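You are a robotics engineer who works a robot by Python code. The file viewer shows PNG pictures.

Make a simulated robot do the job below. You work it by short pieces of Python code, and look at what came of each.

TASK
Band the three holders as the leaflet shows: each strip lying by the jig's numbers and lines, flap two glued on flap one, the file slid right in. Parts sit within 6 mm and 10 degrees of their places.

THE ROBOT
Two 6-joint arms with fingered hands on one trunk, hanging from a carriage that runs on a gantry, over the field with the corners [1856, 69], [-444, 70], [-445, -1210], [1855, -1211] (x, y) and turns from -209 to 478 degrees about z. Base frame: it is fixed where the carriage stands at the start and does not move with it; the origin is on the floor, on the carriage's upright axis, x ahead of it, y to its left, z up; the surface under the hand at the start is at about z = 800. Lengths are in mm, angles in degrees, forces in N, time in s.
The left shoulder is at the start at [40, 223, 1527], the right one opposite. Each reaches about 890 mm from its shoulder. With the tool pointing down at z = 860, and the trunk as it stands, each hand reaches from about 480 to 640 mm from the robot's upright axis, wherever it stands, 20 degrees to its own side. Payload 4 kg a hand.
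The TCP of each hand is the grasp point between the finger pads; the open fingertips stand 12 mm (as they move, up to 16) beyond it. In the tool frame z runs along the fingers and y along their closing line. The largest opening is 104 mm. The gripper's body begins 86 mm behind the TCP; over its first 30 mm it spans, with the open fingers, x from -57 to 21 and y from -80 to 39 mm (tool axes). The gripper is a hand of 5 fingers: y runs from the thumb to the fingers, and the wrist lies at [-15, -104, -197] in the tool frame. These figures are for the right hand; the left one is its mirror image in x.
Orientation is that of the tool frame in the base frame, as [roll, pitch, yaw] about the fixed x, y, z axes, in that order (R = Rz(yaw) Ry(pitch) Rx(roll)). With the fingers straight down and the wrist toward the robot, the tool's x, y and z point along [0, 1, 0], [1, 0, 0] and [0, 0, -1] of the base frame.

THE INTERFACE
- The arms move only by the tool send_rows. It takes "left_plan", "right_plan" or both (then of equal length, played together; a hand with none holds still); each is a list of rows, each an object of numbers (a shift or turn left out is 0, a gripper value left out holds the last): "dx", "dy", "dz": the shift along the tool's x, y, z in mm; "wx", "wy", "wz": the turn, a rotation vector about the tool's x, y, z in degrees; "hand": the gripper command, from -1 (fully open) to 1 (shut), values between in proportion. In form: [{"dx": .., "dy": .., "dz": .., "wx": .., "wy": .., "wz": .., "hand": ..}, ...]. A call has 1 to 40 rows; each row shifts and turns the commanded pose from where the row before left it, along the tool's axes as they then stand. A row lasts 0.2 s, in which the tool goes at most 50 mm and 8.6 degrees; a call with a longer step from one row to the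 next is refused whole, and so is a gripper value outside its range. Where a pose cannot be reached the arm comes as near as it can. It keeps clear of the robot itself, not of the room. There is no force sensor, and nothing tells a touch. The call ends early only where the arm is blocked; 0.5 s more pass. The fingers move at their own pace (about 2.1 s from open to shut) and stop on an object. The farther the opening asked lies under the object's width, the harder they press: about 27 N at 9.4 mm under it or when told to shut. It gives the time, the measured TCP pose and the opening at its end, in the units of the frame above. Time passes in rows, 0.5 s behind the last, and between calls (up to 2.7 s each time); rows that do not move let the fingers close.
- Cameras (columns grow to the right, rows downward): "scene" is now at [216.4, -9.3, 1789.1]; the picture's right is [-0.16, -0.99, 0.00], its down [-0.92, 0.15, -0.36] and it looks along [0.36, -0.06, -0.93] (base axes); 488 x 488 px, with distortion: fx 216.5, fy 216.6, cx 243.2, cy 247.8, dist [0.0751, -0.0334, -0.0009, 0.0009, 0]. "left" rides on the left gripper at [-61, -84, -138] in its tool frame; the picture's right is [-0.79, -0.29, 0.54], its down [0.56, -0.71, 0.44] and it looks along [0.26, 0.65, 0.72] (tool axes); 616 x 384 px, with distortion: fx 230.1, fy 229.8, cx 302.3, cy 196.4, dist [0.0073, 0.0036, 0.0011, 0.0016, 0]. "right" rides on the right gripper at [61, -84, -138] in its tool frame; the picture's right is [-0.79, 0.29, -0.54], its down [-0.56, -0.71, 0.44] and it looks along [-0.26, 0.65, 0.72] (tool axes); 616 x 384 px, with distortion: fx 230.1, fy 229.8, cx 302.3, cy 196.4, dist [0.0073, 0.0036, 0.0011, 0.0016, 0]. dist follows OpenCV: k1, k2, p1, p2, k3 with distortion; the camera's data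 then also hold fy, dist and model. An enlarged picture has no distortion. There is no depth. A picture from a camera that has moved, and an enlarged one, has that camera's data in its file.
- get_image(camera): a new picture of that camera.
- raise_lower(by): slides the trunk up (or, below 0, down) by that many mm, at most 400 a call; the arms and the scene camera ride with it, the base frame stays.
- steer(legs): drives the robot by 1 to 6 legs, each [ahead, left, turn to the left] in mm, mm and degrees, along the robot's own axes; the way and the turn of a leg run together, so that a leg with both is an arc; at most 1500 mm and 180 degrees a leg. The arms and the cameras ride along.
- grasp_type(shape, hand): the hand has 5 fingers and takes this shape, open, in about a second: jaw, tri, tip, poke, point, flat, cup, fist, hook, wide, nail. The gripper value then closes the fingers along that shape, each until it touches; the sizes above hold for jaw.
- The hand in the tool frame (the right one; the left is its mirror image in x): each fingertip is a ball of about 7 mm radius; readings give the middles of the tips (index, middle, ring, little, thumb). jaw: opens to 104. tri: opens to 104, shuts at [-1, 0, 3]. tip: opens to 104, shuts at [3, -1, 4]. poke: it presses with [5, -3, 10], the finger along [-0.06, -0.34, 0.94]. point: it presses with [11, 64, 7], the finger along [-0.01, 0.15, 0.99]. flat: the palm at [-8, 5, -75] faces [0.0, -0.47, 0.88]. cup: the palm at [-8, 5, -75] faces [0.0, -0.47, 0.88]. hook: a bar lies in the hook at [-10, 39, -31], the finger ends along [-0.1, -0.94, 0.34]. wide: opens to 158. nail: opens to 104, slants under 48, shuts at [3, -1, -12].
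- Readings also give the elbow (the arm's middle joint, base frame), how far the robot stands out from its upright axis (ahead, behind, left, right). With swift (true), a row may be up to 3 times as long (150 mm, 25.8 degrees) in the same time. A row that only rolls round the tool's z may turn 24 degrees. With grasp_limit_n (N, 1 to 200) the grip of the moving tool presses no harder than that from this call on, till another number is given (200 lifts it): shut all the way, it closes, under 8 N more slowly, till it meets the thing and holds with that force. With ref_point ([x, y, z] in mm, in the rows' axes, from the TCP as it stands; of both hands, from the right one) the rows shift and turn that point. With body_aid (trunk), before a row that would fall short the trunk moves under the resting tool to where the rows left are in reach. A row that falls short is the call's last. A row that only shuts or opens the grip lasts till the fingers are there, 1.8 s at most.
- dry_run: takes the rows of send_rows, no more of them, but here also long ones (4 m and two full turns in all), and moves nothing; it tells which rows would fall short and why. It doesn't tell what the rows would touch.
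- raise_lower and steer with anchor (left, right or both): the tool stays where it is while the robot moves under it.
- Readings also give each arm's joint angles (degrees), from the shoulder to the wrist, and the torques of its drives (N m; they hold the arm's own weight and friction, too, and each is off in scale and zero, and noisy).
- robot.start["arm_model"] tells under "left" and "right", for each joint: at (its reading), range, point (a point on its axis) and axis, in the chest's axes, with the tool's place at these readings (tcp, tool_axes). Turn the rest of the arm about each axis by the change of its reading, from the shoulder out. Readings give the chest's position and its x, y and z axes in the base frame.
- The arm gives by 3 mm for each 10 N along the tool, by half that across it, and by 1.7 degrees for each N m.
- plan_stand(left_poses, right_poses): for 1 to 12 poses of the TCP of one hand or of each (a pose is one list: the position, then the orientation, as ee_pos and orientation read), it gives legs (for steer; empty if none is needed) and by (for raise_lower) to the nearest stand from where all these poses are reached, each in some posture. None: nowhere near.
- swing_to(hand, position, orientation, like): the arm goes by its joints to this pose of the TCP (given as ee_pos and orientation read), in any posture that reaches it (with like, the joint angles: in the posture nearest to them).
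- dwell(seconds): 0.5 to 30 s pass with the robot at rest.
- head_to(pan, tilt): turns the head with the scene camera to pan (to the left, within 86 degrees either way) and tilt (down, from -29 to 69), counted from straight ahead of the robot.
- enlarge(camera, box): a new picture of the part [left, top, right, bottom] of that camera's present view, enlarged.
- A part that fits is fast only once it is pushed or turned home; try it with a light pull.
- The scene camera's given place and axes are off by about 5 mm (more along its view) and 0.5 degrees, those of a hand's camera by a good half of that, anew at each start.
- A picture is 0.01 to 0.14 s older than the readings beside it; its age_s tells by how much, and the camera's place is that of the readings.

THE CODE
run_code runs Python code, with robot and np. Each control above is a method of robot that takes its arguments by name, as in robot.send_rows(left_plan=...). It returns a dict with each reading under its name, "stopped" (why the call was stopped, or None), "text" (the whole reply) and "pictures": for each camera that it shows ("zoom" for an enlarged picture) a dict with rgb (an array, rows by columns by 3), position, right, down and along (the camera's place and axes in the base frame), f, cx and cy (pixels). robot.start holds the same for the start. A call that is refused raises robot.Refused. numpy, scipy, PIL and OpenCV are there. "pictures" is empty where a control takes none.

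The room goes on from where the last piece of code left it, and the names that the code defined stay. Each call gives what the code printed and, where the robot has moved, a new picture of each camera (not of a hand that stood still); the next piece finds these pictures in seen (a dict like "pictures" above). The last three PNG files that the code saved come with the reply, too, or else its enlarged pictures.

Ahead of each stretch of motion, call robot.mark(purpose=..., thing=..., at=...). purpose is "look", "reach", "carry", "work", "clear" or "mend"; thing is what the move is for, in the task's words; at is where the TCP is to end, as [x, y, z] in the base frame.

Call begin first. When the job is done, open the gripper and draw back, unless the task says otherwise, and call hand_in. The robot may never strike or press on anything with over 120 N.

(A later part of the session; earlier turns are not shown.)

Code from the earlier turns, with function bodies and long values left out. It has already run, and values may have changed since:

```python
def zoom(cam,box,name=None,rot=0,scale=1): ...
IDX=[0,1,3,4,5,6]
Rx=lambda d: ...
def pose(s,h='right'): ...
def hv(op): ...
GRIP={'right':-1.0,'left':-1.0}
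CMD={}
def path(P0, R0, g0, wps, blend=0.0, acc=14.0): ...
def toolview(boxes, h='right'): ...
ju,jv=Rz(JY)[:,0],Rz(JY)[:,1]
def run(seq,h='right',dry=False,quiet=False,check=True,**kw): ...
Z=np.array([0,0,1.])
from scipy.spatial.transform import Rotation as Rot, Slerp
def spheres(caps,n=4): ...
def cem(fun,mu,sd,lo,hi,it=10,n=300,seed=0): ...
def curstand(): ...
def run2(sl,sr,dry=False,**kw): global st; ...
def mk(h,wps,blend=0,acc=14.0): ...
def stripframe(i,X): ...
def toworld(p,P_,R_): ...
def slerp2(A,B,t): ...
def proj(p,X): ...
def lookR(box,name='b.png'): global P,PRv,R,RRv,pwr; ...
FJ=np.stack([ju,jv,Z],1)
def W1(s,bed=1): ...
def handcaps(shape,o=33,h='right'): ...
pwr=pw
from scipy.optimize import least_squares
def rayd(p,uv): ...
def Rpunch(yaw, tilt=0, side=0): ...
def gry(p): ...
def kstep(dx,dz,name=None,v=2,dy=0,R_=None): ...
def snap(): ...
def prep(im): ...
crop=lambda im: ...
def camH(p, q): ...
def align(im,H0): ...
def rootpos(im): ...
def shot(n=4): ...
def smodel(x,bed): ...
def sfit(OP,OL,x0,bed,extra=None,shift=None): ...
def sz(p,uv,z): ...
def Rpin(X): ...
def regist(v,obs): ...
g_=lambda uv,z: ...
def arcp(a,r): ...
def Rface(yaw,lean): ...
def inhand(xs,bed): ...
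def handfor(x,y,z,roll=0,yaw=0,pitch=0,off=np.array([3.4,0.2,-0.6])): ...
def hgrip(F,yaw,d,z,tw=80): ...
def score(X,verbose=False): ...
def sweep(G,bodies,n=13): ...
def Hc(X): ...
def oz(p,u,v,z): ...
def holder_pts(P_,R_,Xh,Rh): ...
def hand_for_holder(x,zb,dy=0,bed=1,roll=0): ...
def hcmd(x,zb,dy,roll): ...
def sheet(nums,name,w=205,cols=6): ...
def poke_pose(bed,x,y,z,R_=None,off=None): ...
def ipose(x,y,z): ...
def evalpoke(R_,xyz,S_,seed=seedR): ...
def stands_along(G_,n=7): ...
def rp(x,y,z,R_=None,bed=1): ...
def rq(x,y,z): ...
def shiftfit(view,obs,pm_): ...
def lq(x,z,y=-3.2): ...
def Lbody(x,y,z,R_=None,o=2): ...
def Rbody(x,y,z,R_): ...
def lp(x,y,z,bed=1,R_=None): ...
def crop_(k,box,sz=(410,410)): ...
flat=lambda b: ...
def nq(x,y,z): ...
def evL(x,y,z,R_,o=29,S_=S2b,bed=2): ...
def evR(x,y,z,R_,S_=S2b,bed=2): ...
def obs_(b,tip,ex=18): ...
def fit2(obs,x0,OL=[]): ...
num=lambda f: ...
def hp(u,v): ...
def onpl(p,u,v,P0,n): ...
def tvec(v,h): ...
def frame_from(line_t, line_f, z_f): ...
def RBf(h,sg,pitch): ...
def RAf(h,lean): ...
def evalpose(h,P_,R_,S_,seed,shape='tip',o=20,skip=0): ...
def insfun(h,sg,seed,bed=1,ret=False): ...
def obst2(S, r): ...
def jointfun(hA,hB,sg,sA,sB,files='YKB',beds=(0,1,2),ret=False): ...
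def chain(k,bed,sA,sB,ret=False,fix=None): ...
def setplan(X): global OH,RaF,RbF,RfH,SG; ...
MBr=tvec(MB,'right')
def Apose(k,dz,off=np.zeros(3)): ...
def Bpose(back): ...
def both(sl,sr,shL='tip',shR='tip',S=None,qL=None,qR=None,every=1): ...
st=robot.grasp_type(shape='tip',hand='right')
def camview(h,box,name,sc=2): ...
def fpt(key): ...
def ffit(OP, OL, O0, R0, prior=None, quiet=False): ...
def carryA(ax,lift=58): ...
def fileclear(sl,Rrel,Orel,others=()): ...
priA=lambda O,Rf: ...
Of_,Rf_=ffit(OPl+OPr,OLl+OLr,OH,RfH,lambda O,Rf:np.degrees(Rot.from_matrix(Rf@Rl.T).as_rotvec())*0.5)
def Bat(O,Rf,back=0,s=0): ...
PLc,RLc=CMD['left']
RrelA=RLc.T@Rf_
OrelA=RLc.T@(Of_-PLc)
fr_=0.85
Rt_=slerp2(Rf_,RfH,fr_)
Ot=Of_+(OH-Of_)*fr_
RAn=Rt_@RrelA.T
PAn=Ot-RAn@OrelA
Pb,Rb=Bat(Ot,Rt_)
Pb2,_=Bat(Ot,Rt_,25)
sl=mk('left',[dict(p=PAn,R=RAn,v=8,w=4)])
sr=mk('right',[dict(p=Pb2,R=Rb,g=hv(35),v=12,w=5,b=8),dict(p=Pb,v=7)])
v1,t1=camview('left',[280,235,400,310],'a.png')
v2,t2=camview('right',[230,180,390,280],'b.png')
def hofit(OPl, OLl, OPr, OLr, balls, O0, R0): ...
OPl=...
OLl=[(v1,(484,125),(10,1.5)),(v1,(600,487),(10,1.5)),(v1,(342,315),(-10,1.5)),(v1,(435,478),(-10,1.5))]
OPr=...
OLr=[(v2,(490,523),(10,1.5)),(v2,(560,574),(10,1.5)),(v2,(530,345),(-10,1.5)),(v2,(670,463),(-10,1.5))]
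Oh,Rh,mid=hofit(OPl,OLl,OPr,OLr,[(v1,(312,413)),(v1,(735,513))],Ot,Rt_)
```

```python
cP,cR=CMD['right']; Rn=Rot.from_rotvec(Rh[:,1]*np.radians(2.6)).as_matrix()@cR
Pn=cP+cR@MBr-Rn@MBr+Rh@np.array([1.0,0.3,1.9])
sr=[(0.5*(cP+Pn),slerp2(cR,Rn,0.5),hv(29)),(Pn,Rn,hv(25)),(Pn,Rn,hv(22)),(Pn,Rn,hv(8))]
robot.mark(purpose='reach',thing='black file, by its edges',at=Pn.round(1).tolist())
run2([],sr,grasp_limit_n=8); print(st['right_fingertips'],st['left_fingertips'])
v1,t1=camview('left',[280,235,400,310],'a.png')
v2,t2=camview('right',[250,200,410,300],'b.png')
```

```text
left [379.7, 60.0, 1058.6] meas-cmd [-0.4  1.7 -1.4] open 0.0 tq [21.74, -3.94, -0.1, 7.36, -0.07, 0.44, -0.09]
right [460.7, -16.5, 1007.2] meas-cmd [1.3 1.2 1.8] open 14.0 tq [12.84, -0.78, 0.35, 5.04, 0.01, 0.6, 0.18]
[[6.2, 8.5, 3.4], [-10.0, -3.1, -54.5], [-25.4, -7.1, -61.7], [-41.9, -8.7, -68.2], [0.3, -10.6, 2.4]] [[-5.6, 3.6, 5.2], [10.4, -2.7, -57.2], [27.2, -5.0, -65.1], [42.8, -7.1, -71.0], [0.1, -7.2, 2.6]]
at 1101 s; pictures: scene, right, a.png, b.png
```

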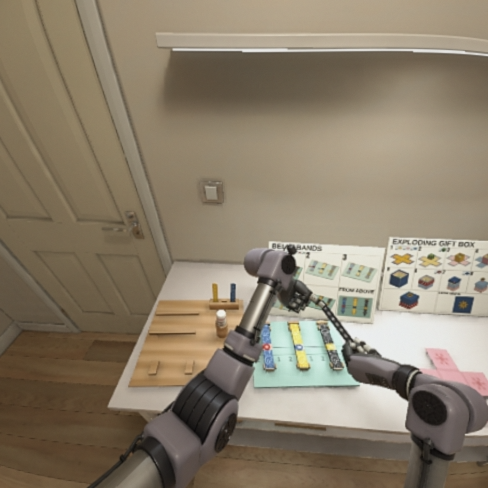

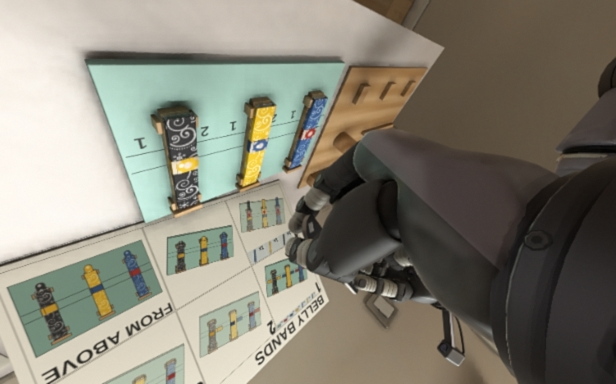

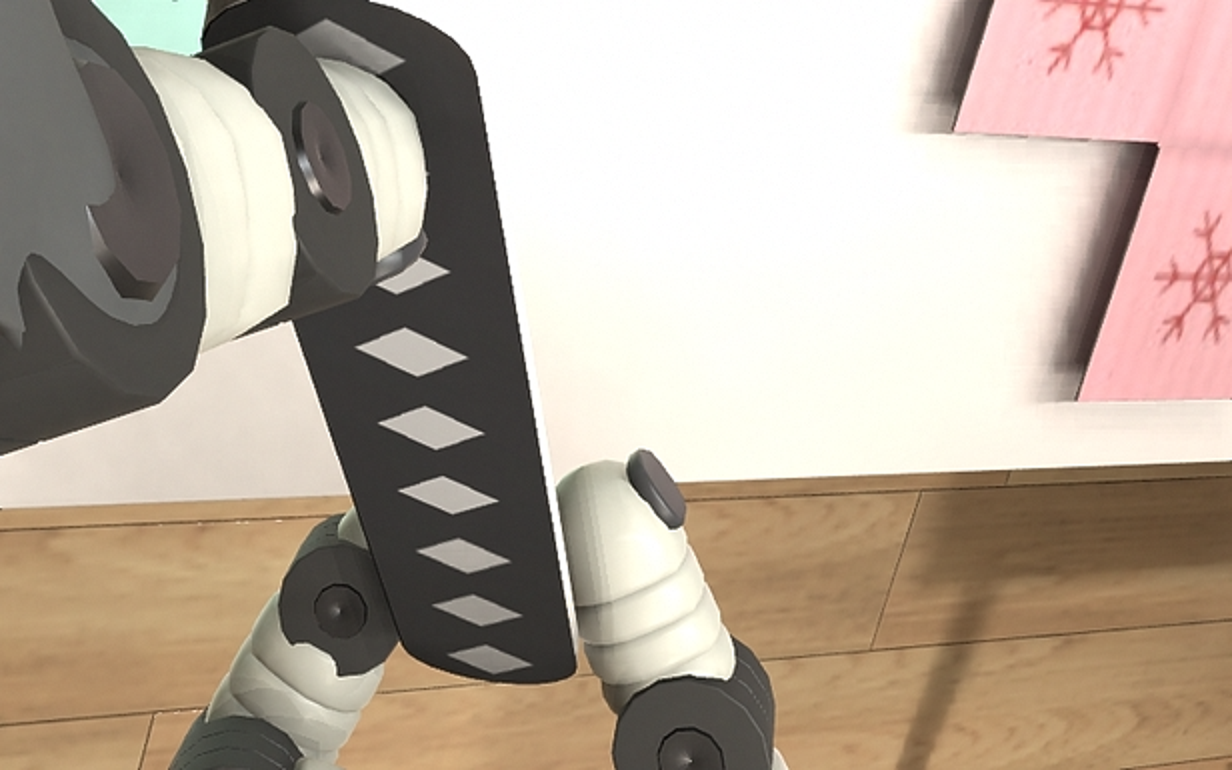

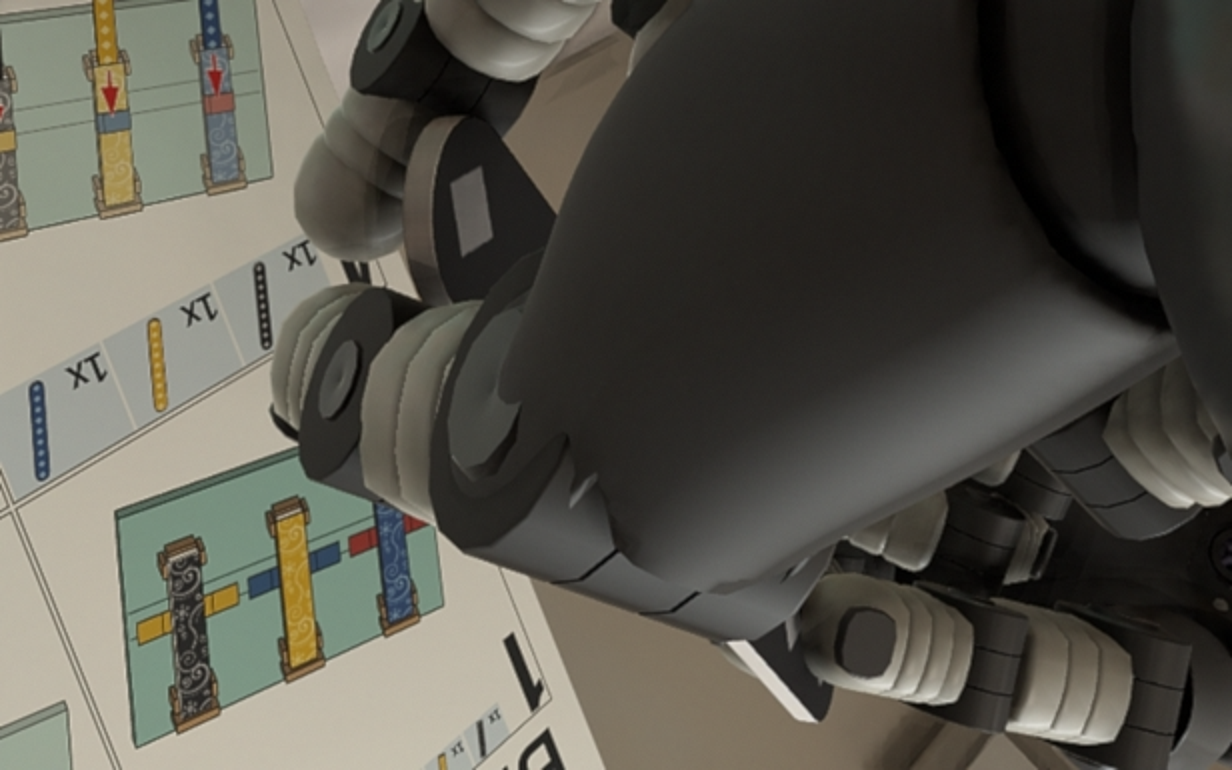

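```python
OPl=[(v1,(411,351),'D4'),(v1,(431,427),'D5'),(v1,(448,495),'D6'),(v1,(463,555),'D7'),(v1,(477,610),'D8'),(v1,(489,660),'D9'),(v1,(354,348),'D4l'),(v1,(468,357),'D4r'),(v1,(450,272),'D3r'),(v1,(405,60),'D1r'),(v1,(447,656),'D9l'),(v1,(532,664),'D9r')]
OLl=[(v1,(482,110),(10,1.5)),(v1,(574,640),(10,1.5)),(v1,(294,322),(-10,1.5)),(v1,(398,638),(-10,1.5))]
OPr=[(v2,(472,211),'D9'),(v2,(450,183),'D9b'),(v2,(493,238),'D9t'),(v2,(461,257),'D9r'),(v2,(481,165),'D9l')]
OLr=[(v2,(505,145),(-10,1.5)),(v2,(555,213),(-10,1.5)),(v2,(745,642),(10,1.5)),(v2,(812,717),(10,1.5))]
Oh,Rh,mid=hofit(OPl,OLl,OPr,OLr,[],Ot,Rt_)
PR_,RR_=pose(st,'right'); v1c=dict(v1)
A_,B_,r_=handcaps('tip',7,'right'); print(np.c_[A_,B_,r_].round(1))
```

```text
shift [ 1.7 -0.7 -2.9] rms 0.13 balls in file frame [[-5.1, -2.4, -15.6], [14.6, -1.1, -12.4]] mid [  4.7  -1.7 -14. ] rot err [ 7.1 -3.6  0.3]
[[ -15.  -104.  -197.   -15.  -104.  -197.    50. ]
 [ -30.   -62.  -160.   -34.    12.   -92.    24. ]
 [  -2.   -62.  -160.     0.    15.   -92.    24. ]
 [   5.   -45.  -125.     5.   -48.   -70.    20. ]
 [  66.   -92.  -148.    66.   -92.  -148.    26. ]
 [  60.   -92.  -150.    10.  -100.  -185.    16. ]
 [ -10.    26.   -80.   -10.    22.   -38.5   11. ]
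 [ -10.    22.   -38.5   -9.    -2.   -33.5   10. ]
 [  -9.    -2.   -33.5   -8.8   -6.   -50.     8. ]
 [ -29.    26.   -80.   -29.    22.   -43.2   11. ]
 [ -29.    22.   -43.2  -26.1   -2.   -40.2   10. ]
 [ -26.1   -2.   -40.2  -25.5   -6.   -55.7    8. ]
 [ -47.    26.   -80.   -47.    22.   -47.8   11. ]
 [ -47.    22.   -47.8  -42.3   -2.   -46.4   10. ]
 [ -42.3   -2.   -46.4  -41.4   -6.   -61.1    8. ]
 [  12.    29.   -78.    10.    26.5  -38.    12. ]
 [  10.    26.5  -38.     8.    18.5  -13.    10. ]
 [   8.    18.5  -13.     7.    10.5    4.     7.5]
 [   5.   -48.   -70.     2.   -24.5  -25.    13. ]
 [   2.   -24.5  -25.     0.   -10.5    3.     8.5]]
at 1101 s; pictures: none, as the robot has not moved
```

```python
cP,cR=CMD['right']
robot.mark(purpose='mend',thing='black file: take its edges anew',at=cP.round(1).tolist())
run2([],[(cP,cR,hv(28))],grasp_limit_n=6); print(st['right_fingertips'],st['left_fingertips'])
v1,t1=camview('left',[280,245,400,320],'a.png')
v2,t2=camview('right',[250,200,410,300],'b.png')
```

```text
left [379.7, 60.0, 1058.6] meas-cmd [-0.4  1.7 -1.4] open 0.0 tq [21.65, -4.13, -0.23, 7.58, -0.02, 0.45, -0.07]
right [460.7, -16.5, 1007.3] meas-cmd [1.3 1.2 1.9] open 27.9 tq [12.64, -0.69, 0.21, 5.32, 0.0, 0.59, 0.17]
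[[7.2, 20.5, 3.4], [-9.8, -4.5, -46.5], [-25.9, -7.8, -56.1], [-41.4, -10.0, -61.2], [0.2, -21.7, 2.0]] [[-5.8, 1.9, 3.1], [10.4, -2.7, -57.2], [27.2, -5.0, -65.1], [42.8, -7.1, -71.0], [-0.1, -9.0, 3.0]]
at 1102 s; pictures: scene, right, a.png, b.png
```

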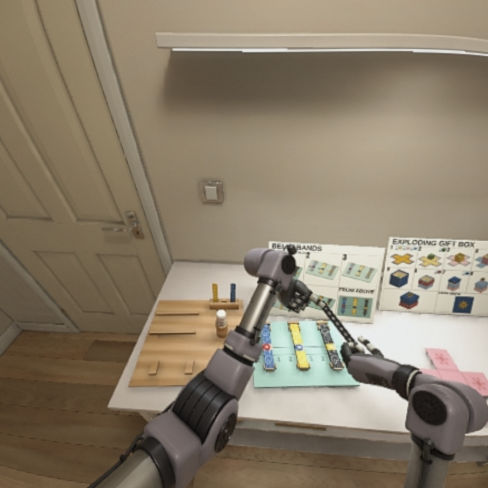

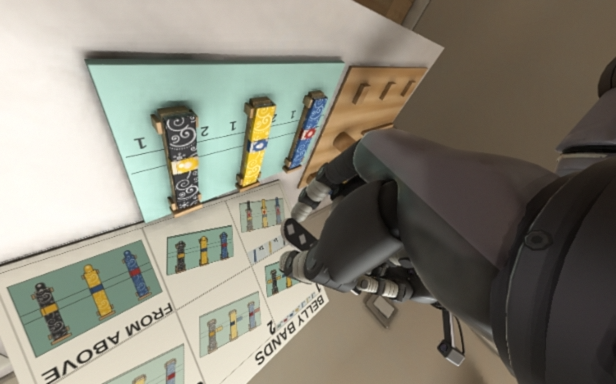

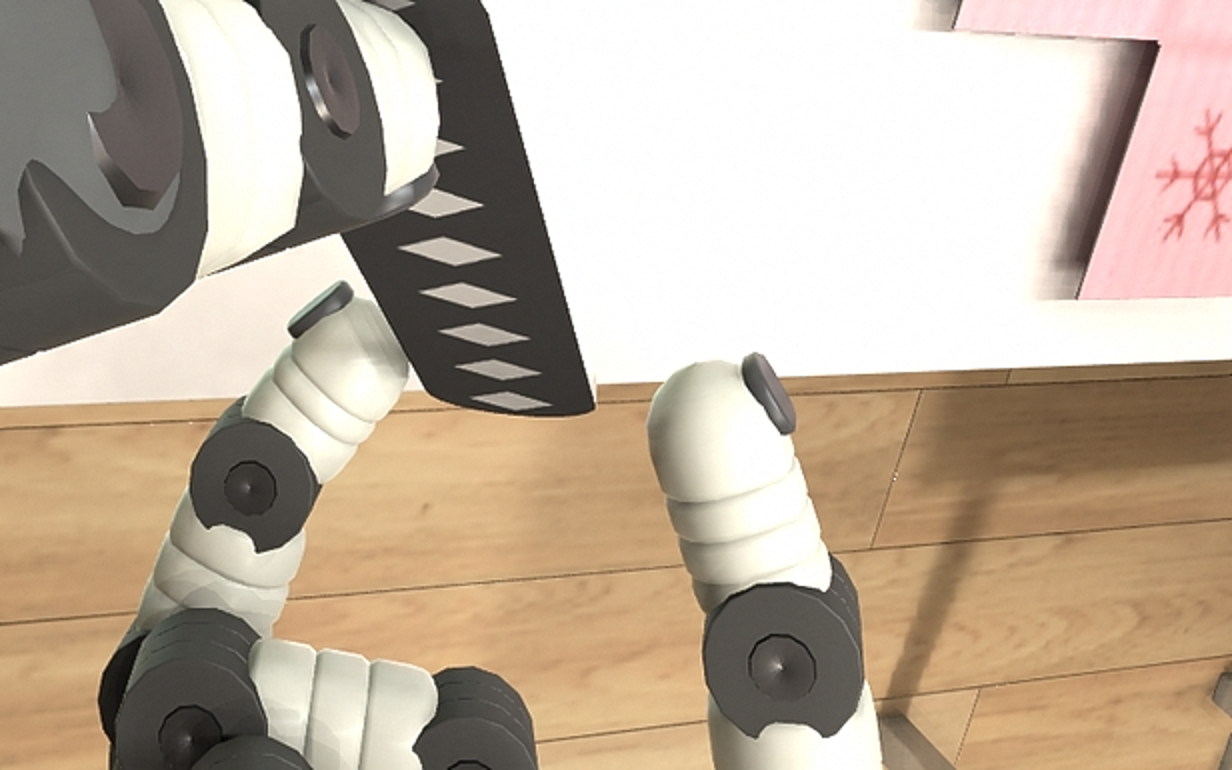

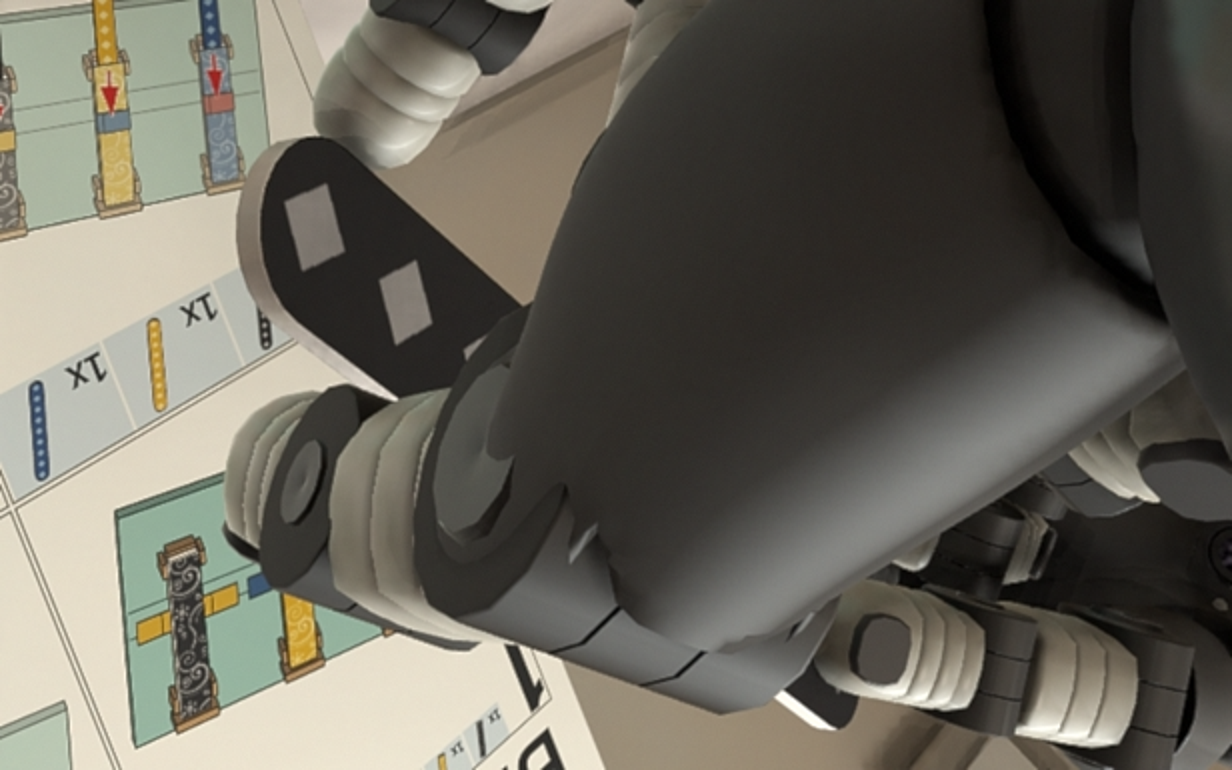

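```python
OPl=[(v1,(450,251),'D5'),(v1,(468,295),'D6'),(v1,(484,334),'D7'),(v1,(499,369),'D8'),(v1,(512,401),'D9'),(v1,(398,247),'D5l'),(v1,(502,256),'D5r'),(v1,(483,205),'D4r'),(v1,(464,148),'D3r'),(v1,(471,397),'D9l'),(v1,(553,405),'D9r')]
OLl=[(v1,(492,20),(10,1.5)),(v1,(589,380),(10,1.5)),(v1,(345,237),(-10,1.5)),(v1,(420,380),(-10,1.5))]
OPr=[(v2,(315,227),'D9'),(v2,(285,203),'D9b'),(v2,(345,250),'D9t'),(v2,(303,271),'D9r'),(v2,(327,184),'D9l'),(v2,(405,302),'D8'),(v2,(379,280),'D8b'),(v2,(432,323),'D8t'),(v2,(395,344),'D8r'),(v2,(416,260),'D8l')]
OLr=[(v2,(380,172),(-10,1.5)),(v2,(515,300),(-10,1.5)),(v2,(320,340),(10,1.5)),(v2,(390,392),(10,1.5)),(v2,(795,695),(10,1.5)),(v2,(835,727),(10,1.5))]
Oh,Rh,mid=hofit(OPl,OLl,OPr,OLr,[(v1,(352,352)),(v1,(710,423))],Ot,Rt_)
_=hofit(OPl,OLl,OPr,OLr,[],Ot,Rt_)
PR_,RR_=pose(st,'right')
for i in (0,4): print(2*np.array(proj(v2,PR_+RR_@np.array(st['right_fingertips'][i]))).round())
```

```text
shift [ 0.   1.6 -3.5] rms 0.13 balls in file frame [[-19.0, -0.2, -0.7], [23.6, -1.3, 2.9]] mid [ 2.3 -0.7  1.1] rot err [-1.8 -3.7  0.6]
shift [ 1.   0.2 -2.8] rms 0.12 balls in file frame [[-18.2, -1.5, 0.3], [24.4, -2.6, 4.1]] mid [ 3.1 -2.1  2.2] rot err [-1.8 -4.   0.6]
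[[374. 100.]]
[[304. 478.]]
at 1102 s; pictures: none, as the robot has not moved
```

```python
cP,cR=CMD['right']; Rn=Rot.from_rotvec(Rh[:,1]*np.radians(3.7)).as_matrix()@cR
Pn=cP+cR@MBr-Rn@MBr+Rh@np.array([-2.5,1.0,-1.2])
sr=[(0.5*(cP+Pn),slerp2(cR,Rn,0.5),hv(28)),(Pn,Rn,hv(27)),(Pn,Rn,hv(26)),(Pn,Rn,hv(24)),(Pn,Rn,hv(22)),(Pn,Rn,hv(20)),(Pn,Rn,hv(18)),(Pn,Rn,hv(16))]
robot.mark(purpose='mend',thing='black file: take its edges anew',at=Pn.round(1).tolist())
run(sr,'right',quiet=True); print(st['right_opening'],st['right_fingertips'],st['left_fingertips'])
v1,t1=camview('left',[280,245,400,320],'a.png')
v2,t2=camview('right',[250,200,410,300],'b.png')
```

```text
19.9 [[7.0, 13.9, 2.8], [-10.9, -3.8, -55.5], [-27.0, -5.9, -62.8], [-42.9, -8.5, -68.0], [0.1, -15.1, 2.6]] [[-5.8, 1.9, 3.1], [10.4, -2.7, -57.2], [27.2, -5.0, -65.1], [42.8, -7.1, -71.0], [-0.1, -9.0, 3.0]]
at 1104 s; pictures: scene, right, a.png, b.png
```

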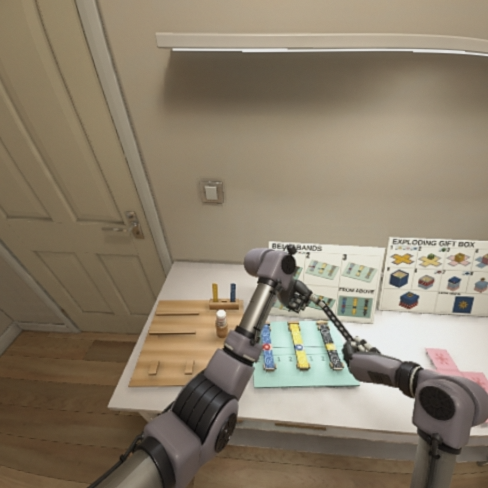

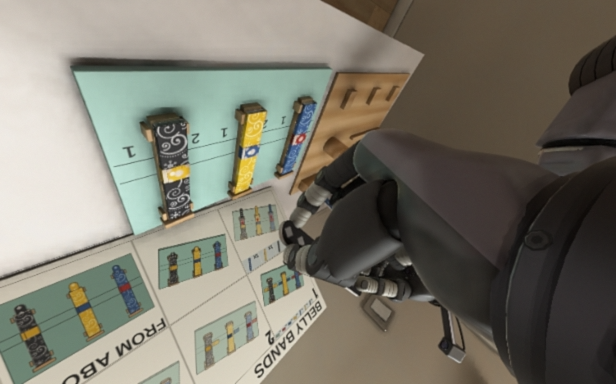

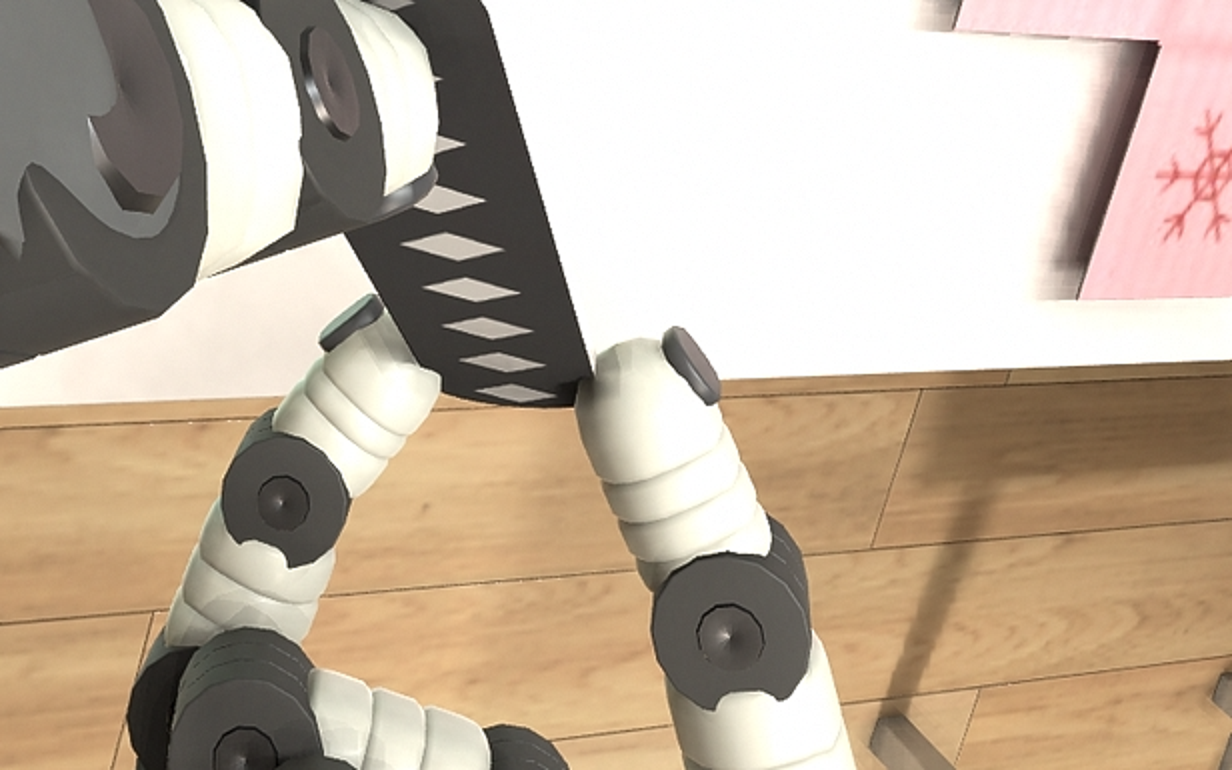

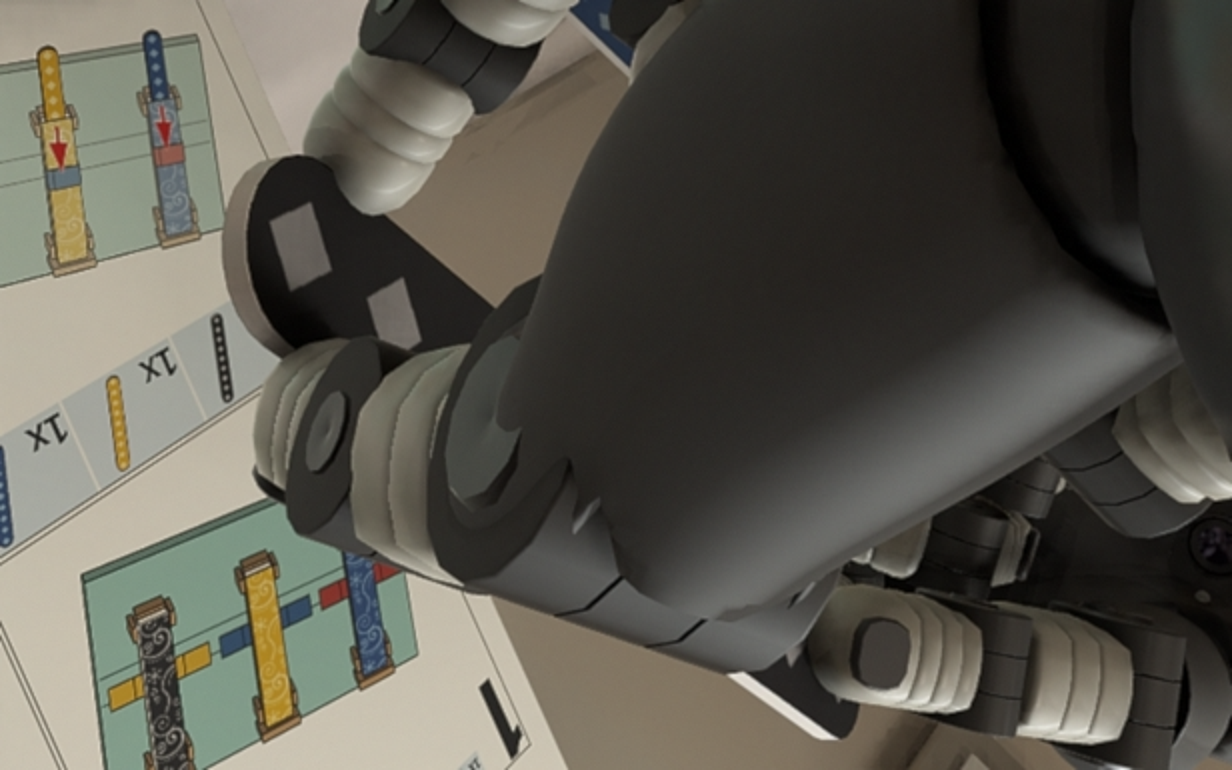

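```python
OPl=[(v1,(453,246),'D5'),(v1,(472,289),'D6'),(v1,(488,327),'D7'),(v1,(502,362),'D8'),(v1,(515,393),'D9'),(v1,(401,243),'D5l'),(v1,(504,250),'D5r'),(v1,(486,201),'D4r'),(v1,(466,144),'D3r'),(v1,(473,391),'D9l'),(v1,(556,396),'D9r')]
OLl=[(v1,(490,15),(10,1.5)),(v1,(589,360),(10,1.5)),(v1,(347,237),(-10,1.5)),(v1,(413,355),(-10,1.5))]
OPr=[(v2,(301,247),'D9'),(v2,(270,223),'D9b'),(v2,(332,271),'D9t'),(v2,(291,291),'D9r'),(v2,(311,202),'D9l'),(v2,(367,299),'D8b'),(v2,(421,341),'D8t'),(v2,(402,277),'D8l')]
OLr=[(v2,(390,217),(-10,1.5)),(v2,(490,302),(-10,1.5)),(v2,(745,675),(10,1.5)),(v2,(835,735),(10,1.5))]
Oh,Rh,mid=hofit(OPl,OLl,OPr,OLr,[(v1,(386,355)),(v1,(640,401))],Ot,Rt_)
_=hofit(OPl,OLl,OPr,OLr,[],Ot,Rt_)
```

```text
shift [ 0.5  2.8 -3. ] rms 0.12 balls in file frame [[-15.2, -0.3, 0.9], [14.6, 0.9, 2.1]] mid [-0.3  0.3  1.5] rot err [-2.1 -1.1  0.2]
shift [ 0.7  2.5 -2.9] rms 0.09 balls in file frame [[-15.0, -0.6, 1.1], [14.8, 0.6, 2.4]] mid [-0.1 -0.   1.7] rot err [-2.1 -1.2  0.2]
at 1104 s; pictures: none, as the robot has not moved
```

```python
cP,cR=CMD['left']
sl=[(cP,cR,hv(14))]+path(cP,cR,hv(14),[dict(p=cP+Rh[:,1]*8,g=hv(22),v=5),dict(p=cP+Rh[:,1]*38,v=12)])
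robot.mark(purpose='clear',thing='black file, handed to the right hand',at=sl[-1][0].round(1).tolist())
run(sl,'left',quiet=True); print(st['right_opening'],st['right_fingertips'],st['left_opening'])
v1,t1=camview('left',[270,220,390,295],'a.png')
v2,t2=camview('right',[250,200,410,300],'b.png')
```

```text
15.2 [[6.2, 14.4, 3.7], [-9.9, -3.9, -47.5], [-24.7, -7.6, -56.2], [-41.7, -9.5, -61.6], [-0.3, -15.8, 4.0]] 20.0
at 1107 s; pictures: scene, right, left, a.png, b.png
```

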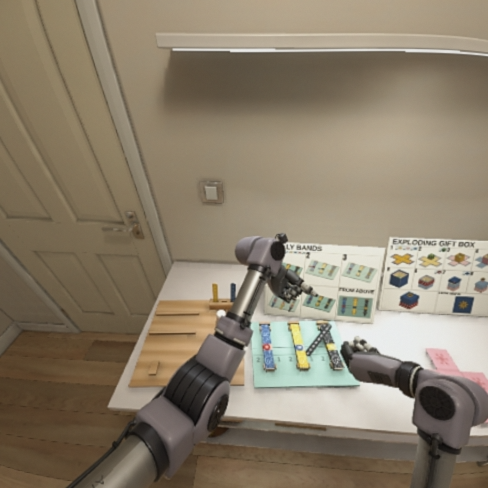

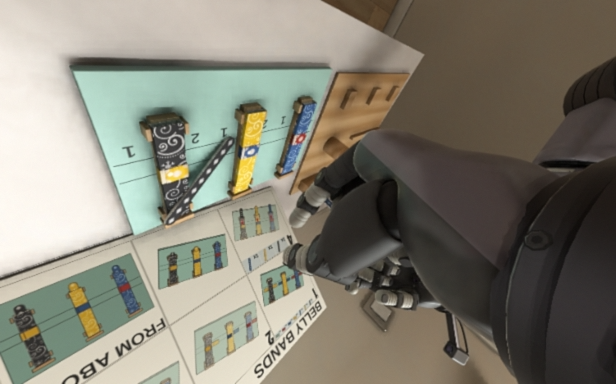

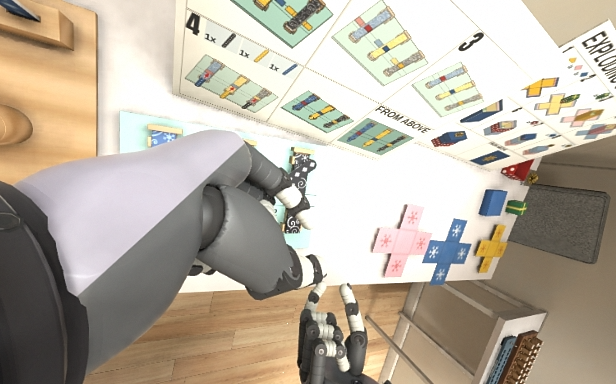

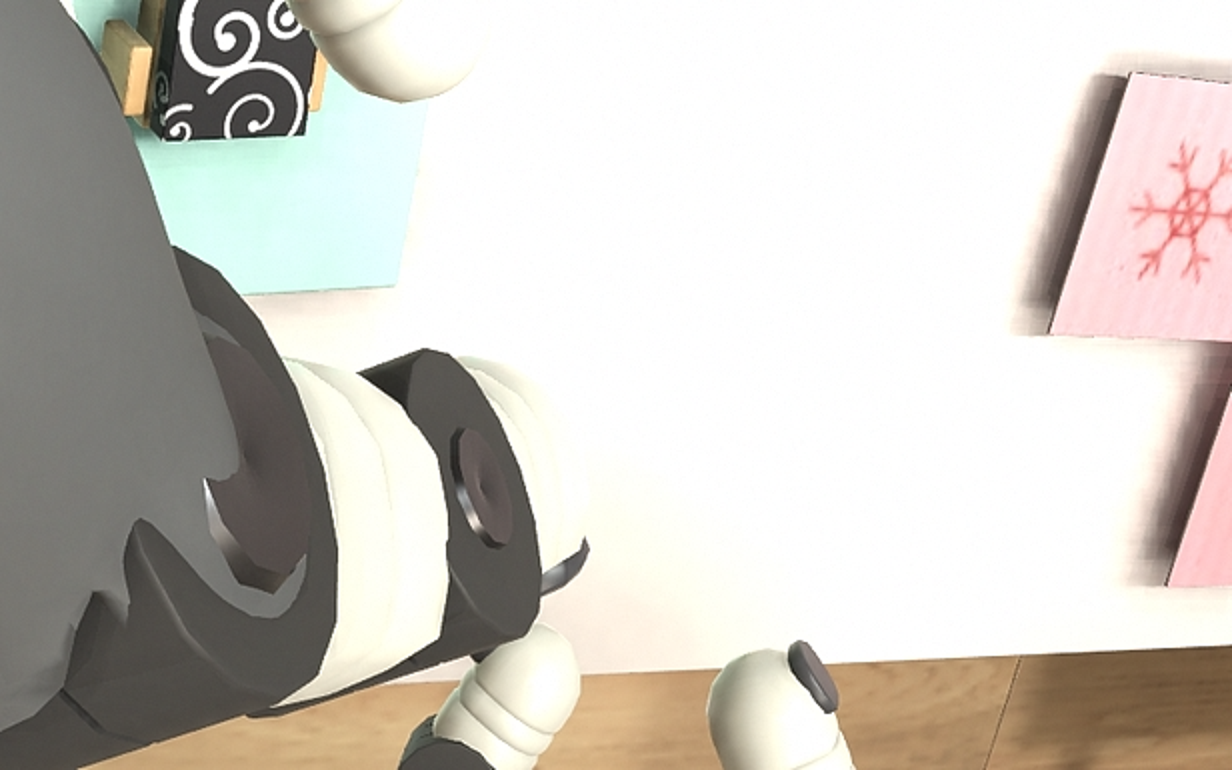

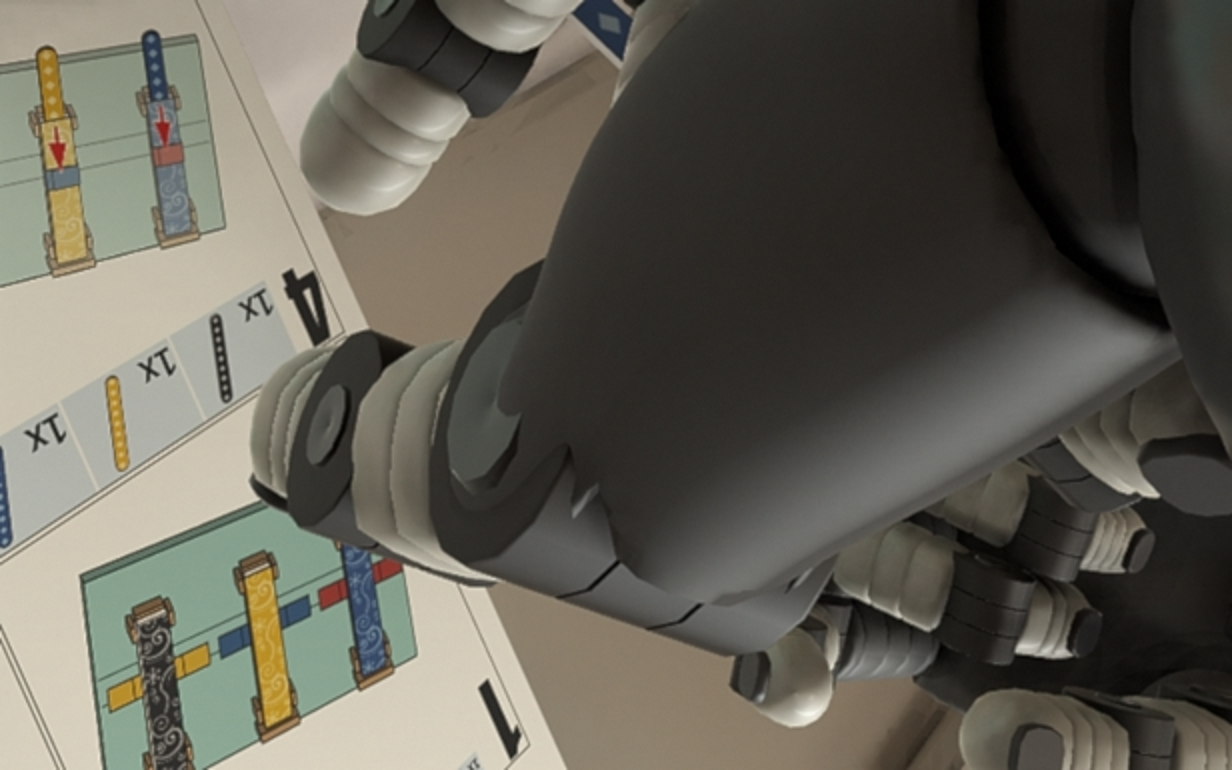

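```python
lookR([110,90,326,225],'a.png')
vs=zoom('scene',[280,310,352,382],'b.png',scale=2)
```

```text
vis [ 461.75  -14.7  1005.36] [-125.8    53.83  -28.28] n 4 rms 0.06 read [ 459.01  -14.55 1004.01] vis-cmd [4.37 2.04 1.55]
at 1107 s; pictures: a.png, b.png
```

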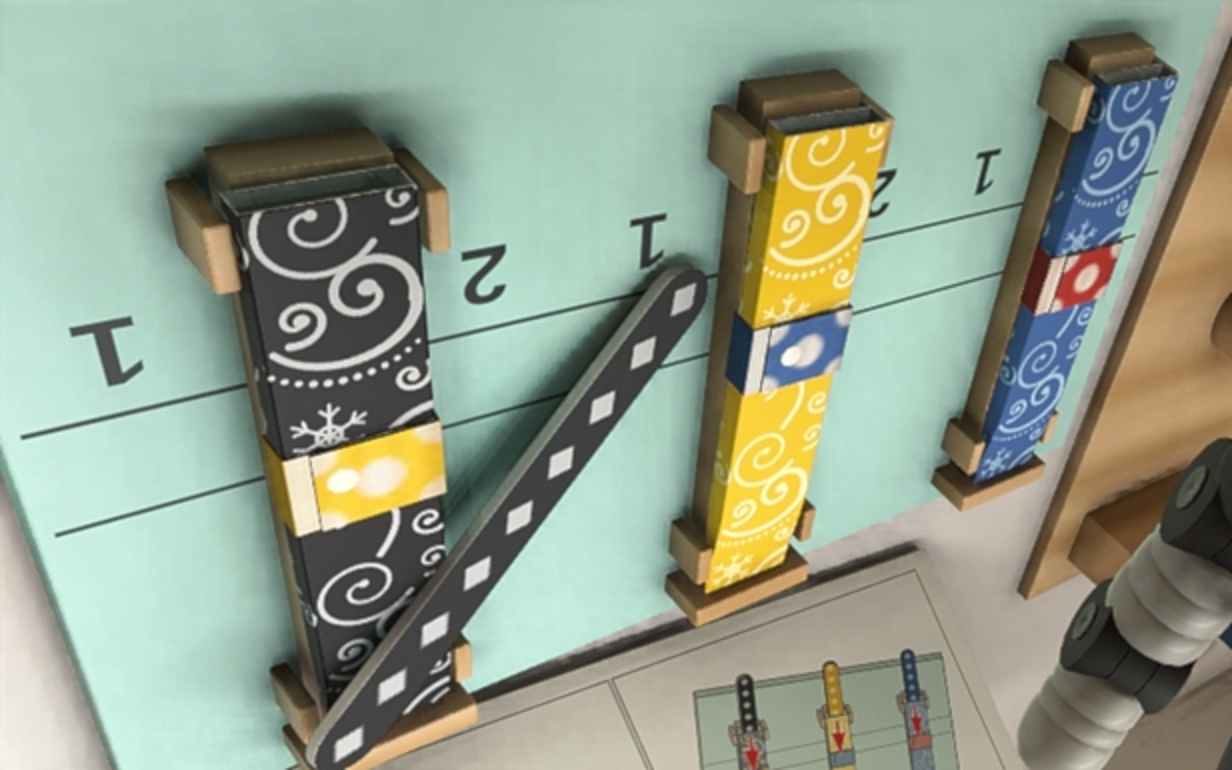

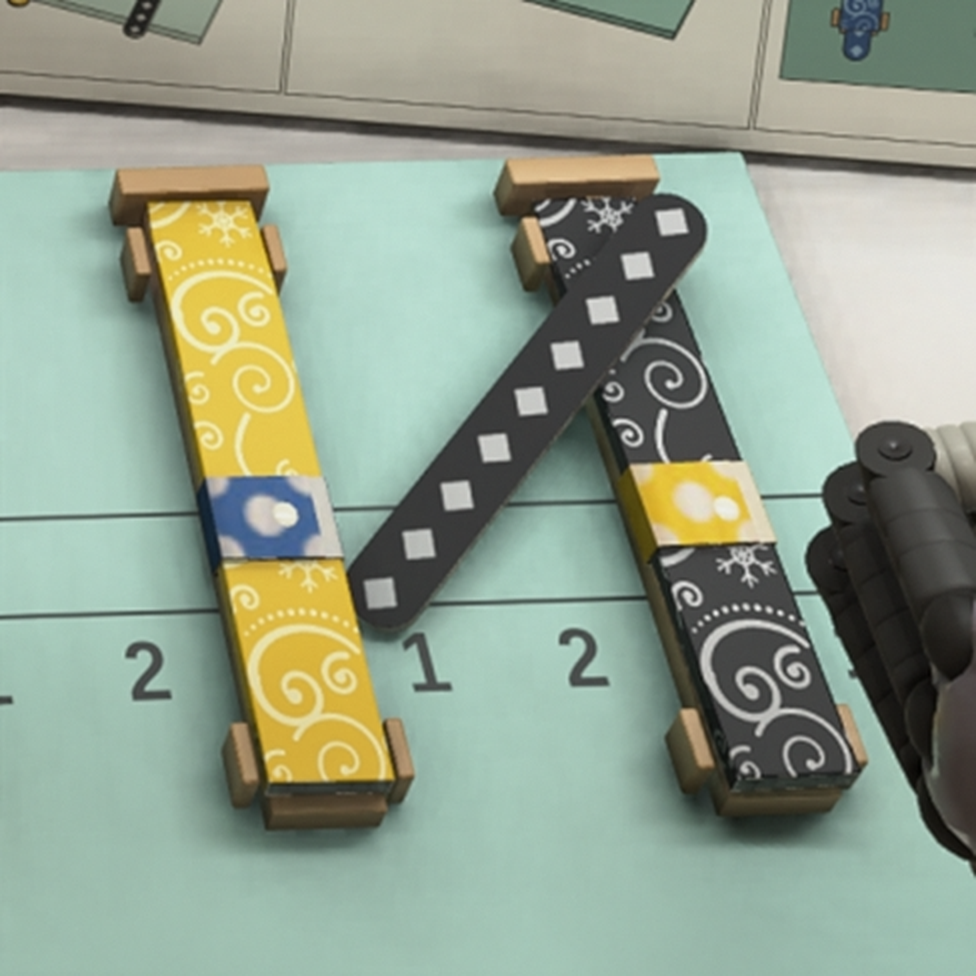

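```python
Dk=[(683,298),(643,353),(602,407),(561,461),(520,517),(477,572),(434,629),(392,685),(348,744)]
Ds=[(380,593),(418,544),(456,495),(494,448),(531,401),(567,355),(602,310),(637,266),(671,222)]
# here D9 is the low front end (tail), D1 the high rear end
a0=np.array([0.66,0.73,0.17]); a0/=np.linalg.norm(a0); w0=np.cross(a0,Z); w0/=np.linalg.norm(w0); R0k=np.stack([w0,a0,np.cross(w0,a0)],1)
OPk=[(pwr,uv,'D%d'%(9-i)) for i,uv in enumerate(Dk)]
Ok,Rk=ffit(OPk,[(pwr,(545,440),(10,1.5)),(pwr,(590,462),(-10,1.5))],W1([35,0,817],1),R0k,prior=lambda O,Rf:[((O+Rf@[0,-13,-1.5])[2]-813.3)*0.5,Rf[2,0]*5])
print(stripframe(2,Ok).round(1),stripframe(2,Ok+Rk@[0,135,0]).round(1),(FJ.T@Rk).round(2))
robot.mark(purpose='mend',thing='black file: nail grip',at=CMD['right'][0].round(1).tolist())
st=robot.grasp_type(shape='nail',hand='right'); GRIP['right']=-1; print(st['right_fingertips'])
cP,cR=CMD['right']; run([(cP,cR,hv(30))],'right',quiet=True); print(st['right_opening'],st['right_fingertips'])
v1,t1=camview('left',[270,260,430,360],'a.png')
```

```text
dO (file frame) [ 3.4 -7.5  1.1] drot (w,a,n) [-0.3 -6.3 -0.9] rms 0.12 max 0.53
[-78.3  -7.6 816.8] [ 21.4  80.7 839.3] [[ 0.65  0.74 -0.19]
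 [-0.76  0.65 -0.03]
 [ 0.11  0.17  0.98]]
[[10.8, 56.6, 4.0], [-9.9, -3.9, -47.5], [-24.7, -7.6, -56.2], [-41.7, -9.5, -61.6], [0.5, -57.8, 1.4]]
29.4 [[8.6, 20.2, -12.3], [-9.6, -4.7, -48.6], [-25.5, -7.6, -55.9], [-42.0, -10.3, -61.5], [1.6, -22.8, -13.1]]
at 1110 s; pictures: scene, right, a.png
```

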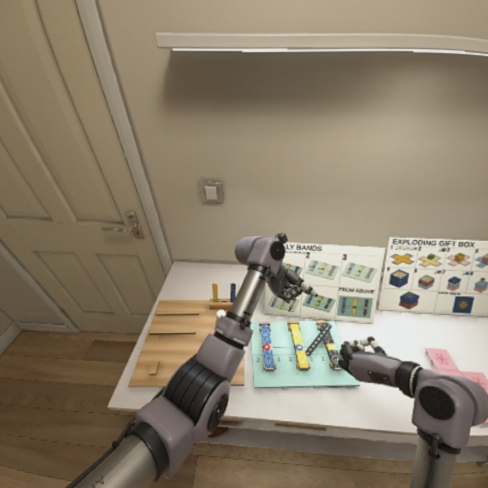

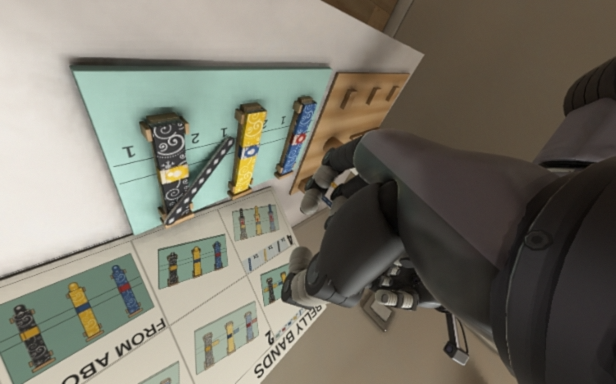

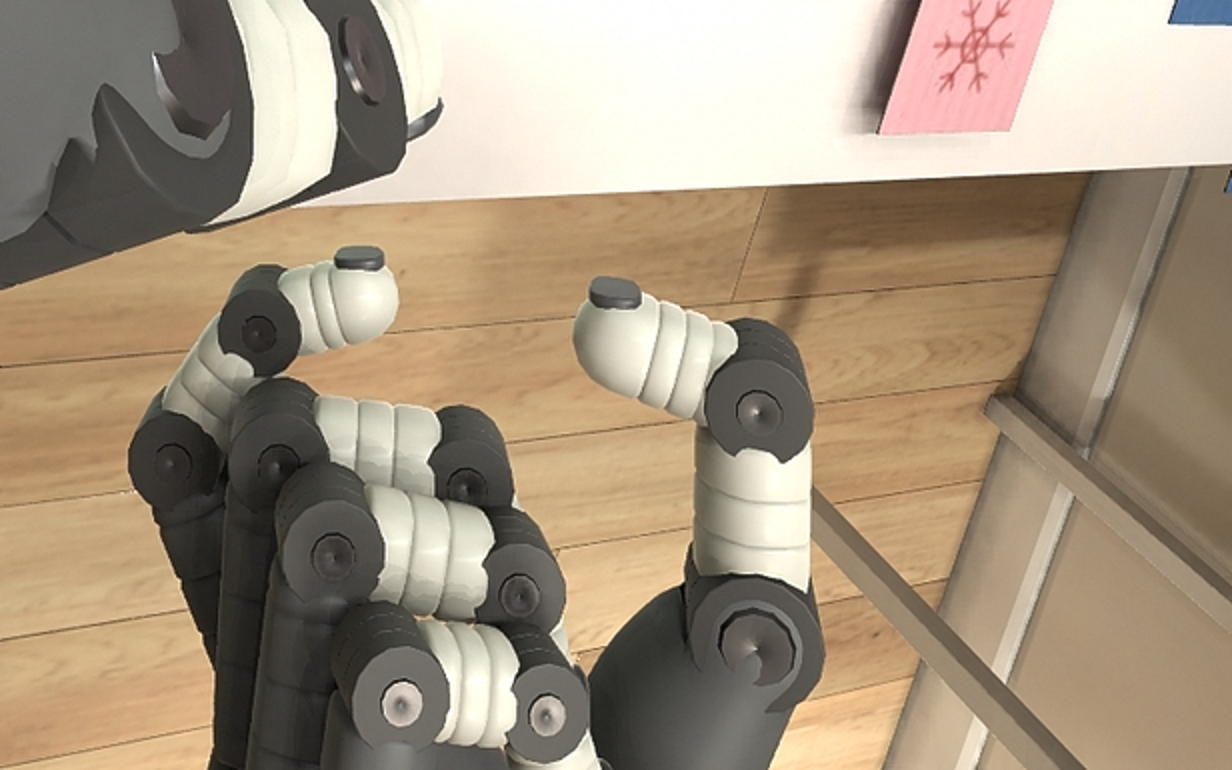

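```python
def pri(O,Rf):
    low=min((O+Rf@[10*np.sin(t),-5-10*np.cos(t),-1.5])[2] for t in np.linspace(-1.5,1.5,31))
    e=W1([-16.6,45,829.8],2)
    return [(low-813.0)*1.0,(Rf[:,2]@(e-O)+1.5)*1.0,(Rf[:,2]@jv)*30]
Ok,Rk=ffit(OPk,[(pwr,(545,440),(10,1.5)),(pwr,(590,462),(-10,1.5))],Ok,Rk,prior=pri)
print(stripframe(2,Ok).round(1),(FJ.T@Rk).round(3)); 
for s in (40,50,60): print(s,[stripframe(2,Ok+Rk@[w,s,0]).round(1).tolist() for w in (-20,0,20)])
# tri: thumb ball to the line of the two finger balls
def Rtri(pitch=0): return Rx(pitch)@frame_from([0.0,1,0.0],[-1,0,0],[0,0,-1])
MT=np.array([-0.5,-0.5,3.3])
def trifun(ret=False,fixS=None):
    def f(X):
        X=X.copy()
        if fixS is not None: X[:,:4]=fixS
        n=len(X); M=[];out=[]; q=np.array(st['right_joint angles']); S0,r0=spheres(handcaps('tri',24,'right'),3); fr=np.r_[np.linalg.norm(S0,axis=1)>30,np.ones(9,bool)]
        for P_,Rf in [(Ok+Rk@[0,50,0],Rk),(W1([0,-160,827],2),FJ),(W1([0,-85,827],2),FJ)]:
            R_=np.tile(Rf@Rtri(),(n,1,1)); Q,ql,Sx,r=evalpose('right',P_-R_@MT,R_,X[:,:4],q,'tri',24); q=Q; ob=obst2(Sx[:,fr],r[fr]).min(1); M.append(np.minimum(ql,ob*3)); out.append(np.r_[Q[0][IDX],ql[0],ob[0]])
        if ret: print(np.array(out).round()); return
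        return np.minimum(np.min(M,0),22)-0.004*np.linalg.norm((X[:,:4]-curstand())*[1,1,8,1],axis=1)
    return f
trifun(True)(curstand()[None])
b=cem(trifun(),curstand(),[100,60,20,80],[-300,-1100,10,900],[1100,-400,170,1540],it=9,n=160); print(b); trifun(True)(b[1][None])
```

```text
dO (file frame) [ 0.9 -0.1  0.6] drot (w,a,n) [-0.1 -2.   0.2] rms 0.10 max 0.22
[-77.9  -8.3 817.4] [[ 0.64  0.74 -0.22]
 [-0.76  0.66 -0.  ]
 [ 0.14  0.17  0.98]]
40 [[-61.2, 33.0, 821.2], [-48.4, 17.9, 824.0], [-35.6, 2.8, 826.8]]
50 [[-53.9, 39.6, 822.9], [-41.0, 24.5, 825.7], [-28.2, 9.4, 828.5]]
60 [[-46.5, 46.2, 824.5], [-33.7, 31.1, 827.3], [-20.9, 16.0, 830.1]]
[[  64.  -11.   12.   16.  -52.  -64.  -51.   11.]
 [  80.    2.    2.   34.  -84. -126.  -88.   27.]
 [  69.   -1.    4.   33.  -87. -117.  -54.    6.]]
(np.float64(17.472150561006686), array([ 138.97, -467.84,   98.88, 1317.21]))
[[  7.  20.  98.  30. -75. -38.  33.  11.]
 [-19.  56. 108.  90. -72. -80.  22.  27.]
 [  1.  43.  95.  79. -89. -82.  19.   6.]]
at 1110 s; pictures: none, as the robot has not moved
```

```python
for hd in (74,82,90):
    b=cem(trifun(),[200,-480,hd,1290],[100,50,0.01,60],[-300,-1100,hd-0.01,900],[1100,-400,hd+0.01,1540],it=8,n=140); print(round(b[0],1),b[1].round()); trifun(True)(b[1][None])
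```

```text
7.1 [ 129. -400.   74. 1447.]
[[  20.   -7.   61.   16.  -61.  -70.    8.   11.]
 [  11.   10.   73.   43. -100. -113.    8.   27.]
 [  26.    5.   52.   38.  -95. -117.    8.    6.]]
14.2 [ 145. -400.   82. 1470.]
[[  14.   -2.   65.   19.  -57.  -65.   16.   11.]
 [   3.   16.   77.   51.  -93. -109.   15.   27.]
 [  18.   11.   59.   46.  -91. -113.   15.    6.]]
17.4 [ 183. -452.   90. 1456.]
[[  16.    0.   65.   18.  -56.  -56.   21.   11.]
 [   1.   18.   82.   55.  -89. -101.   19.   27.]
 [  16.   14.   64.   50.  -89. -105.   19.    6.]]
at 1110 s; pictures: none, as the robot has not moved
```

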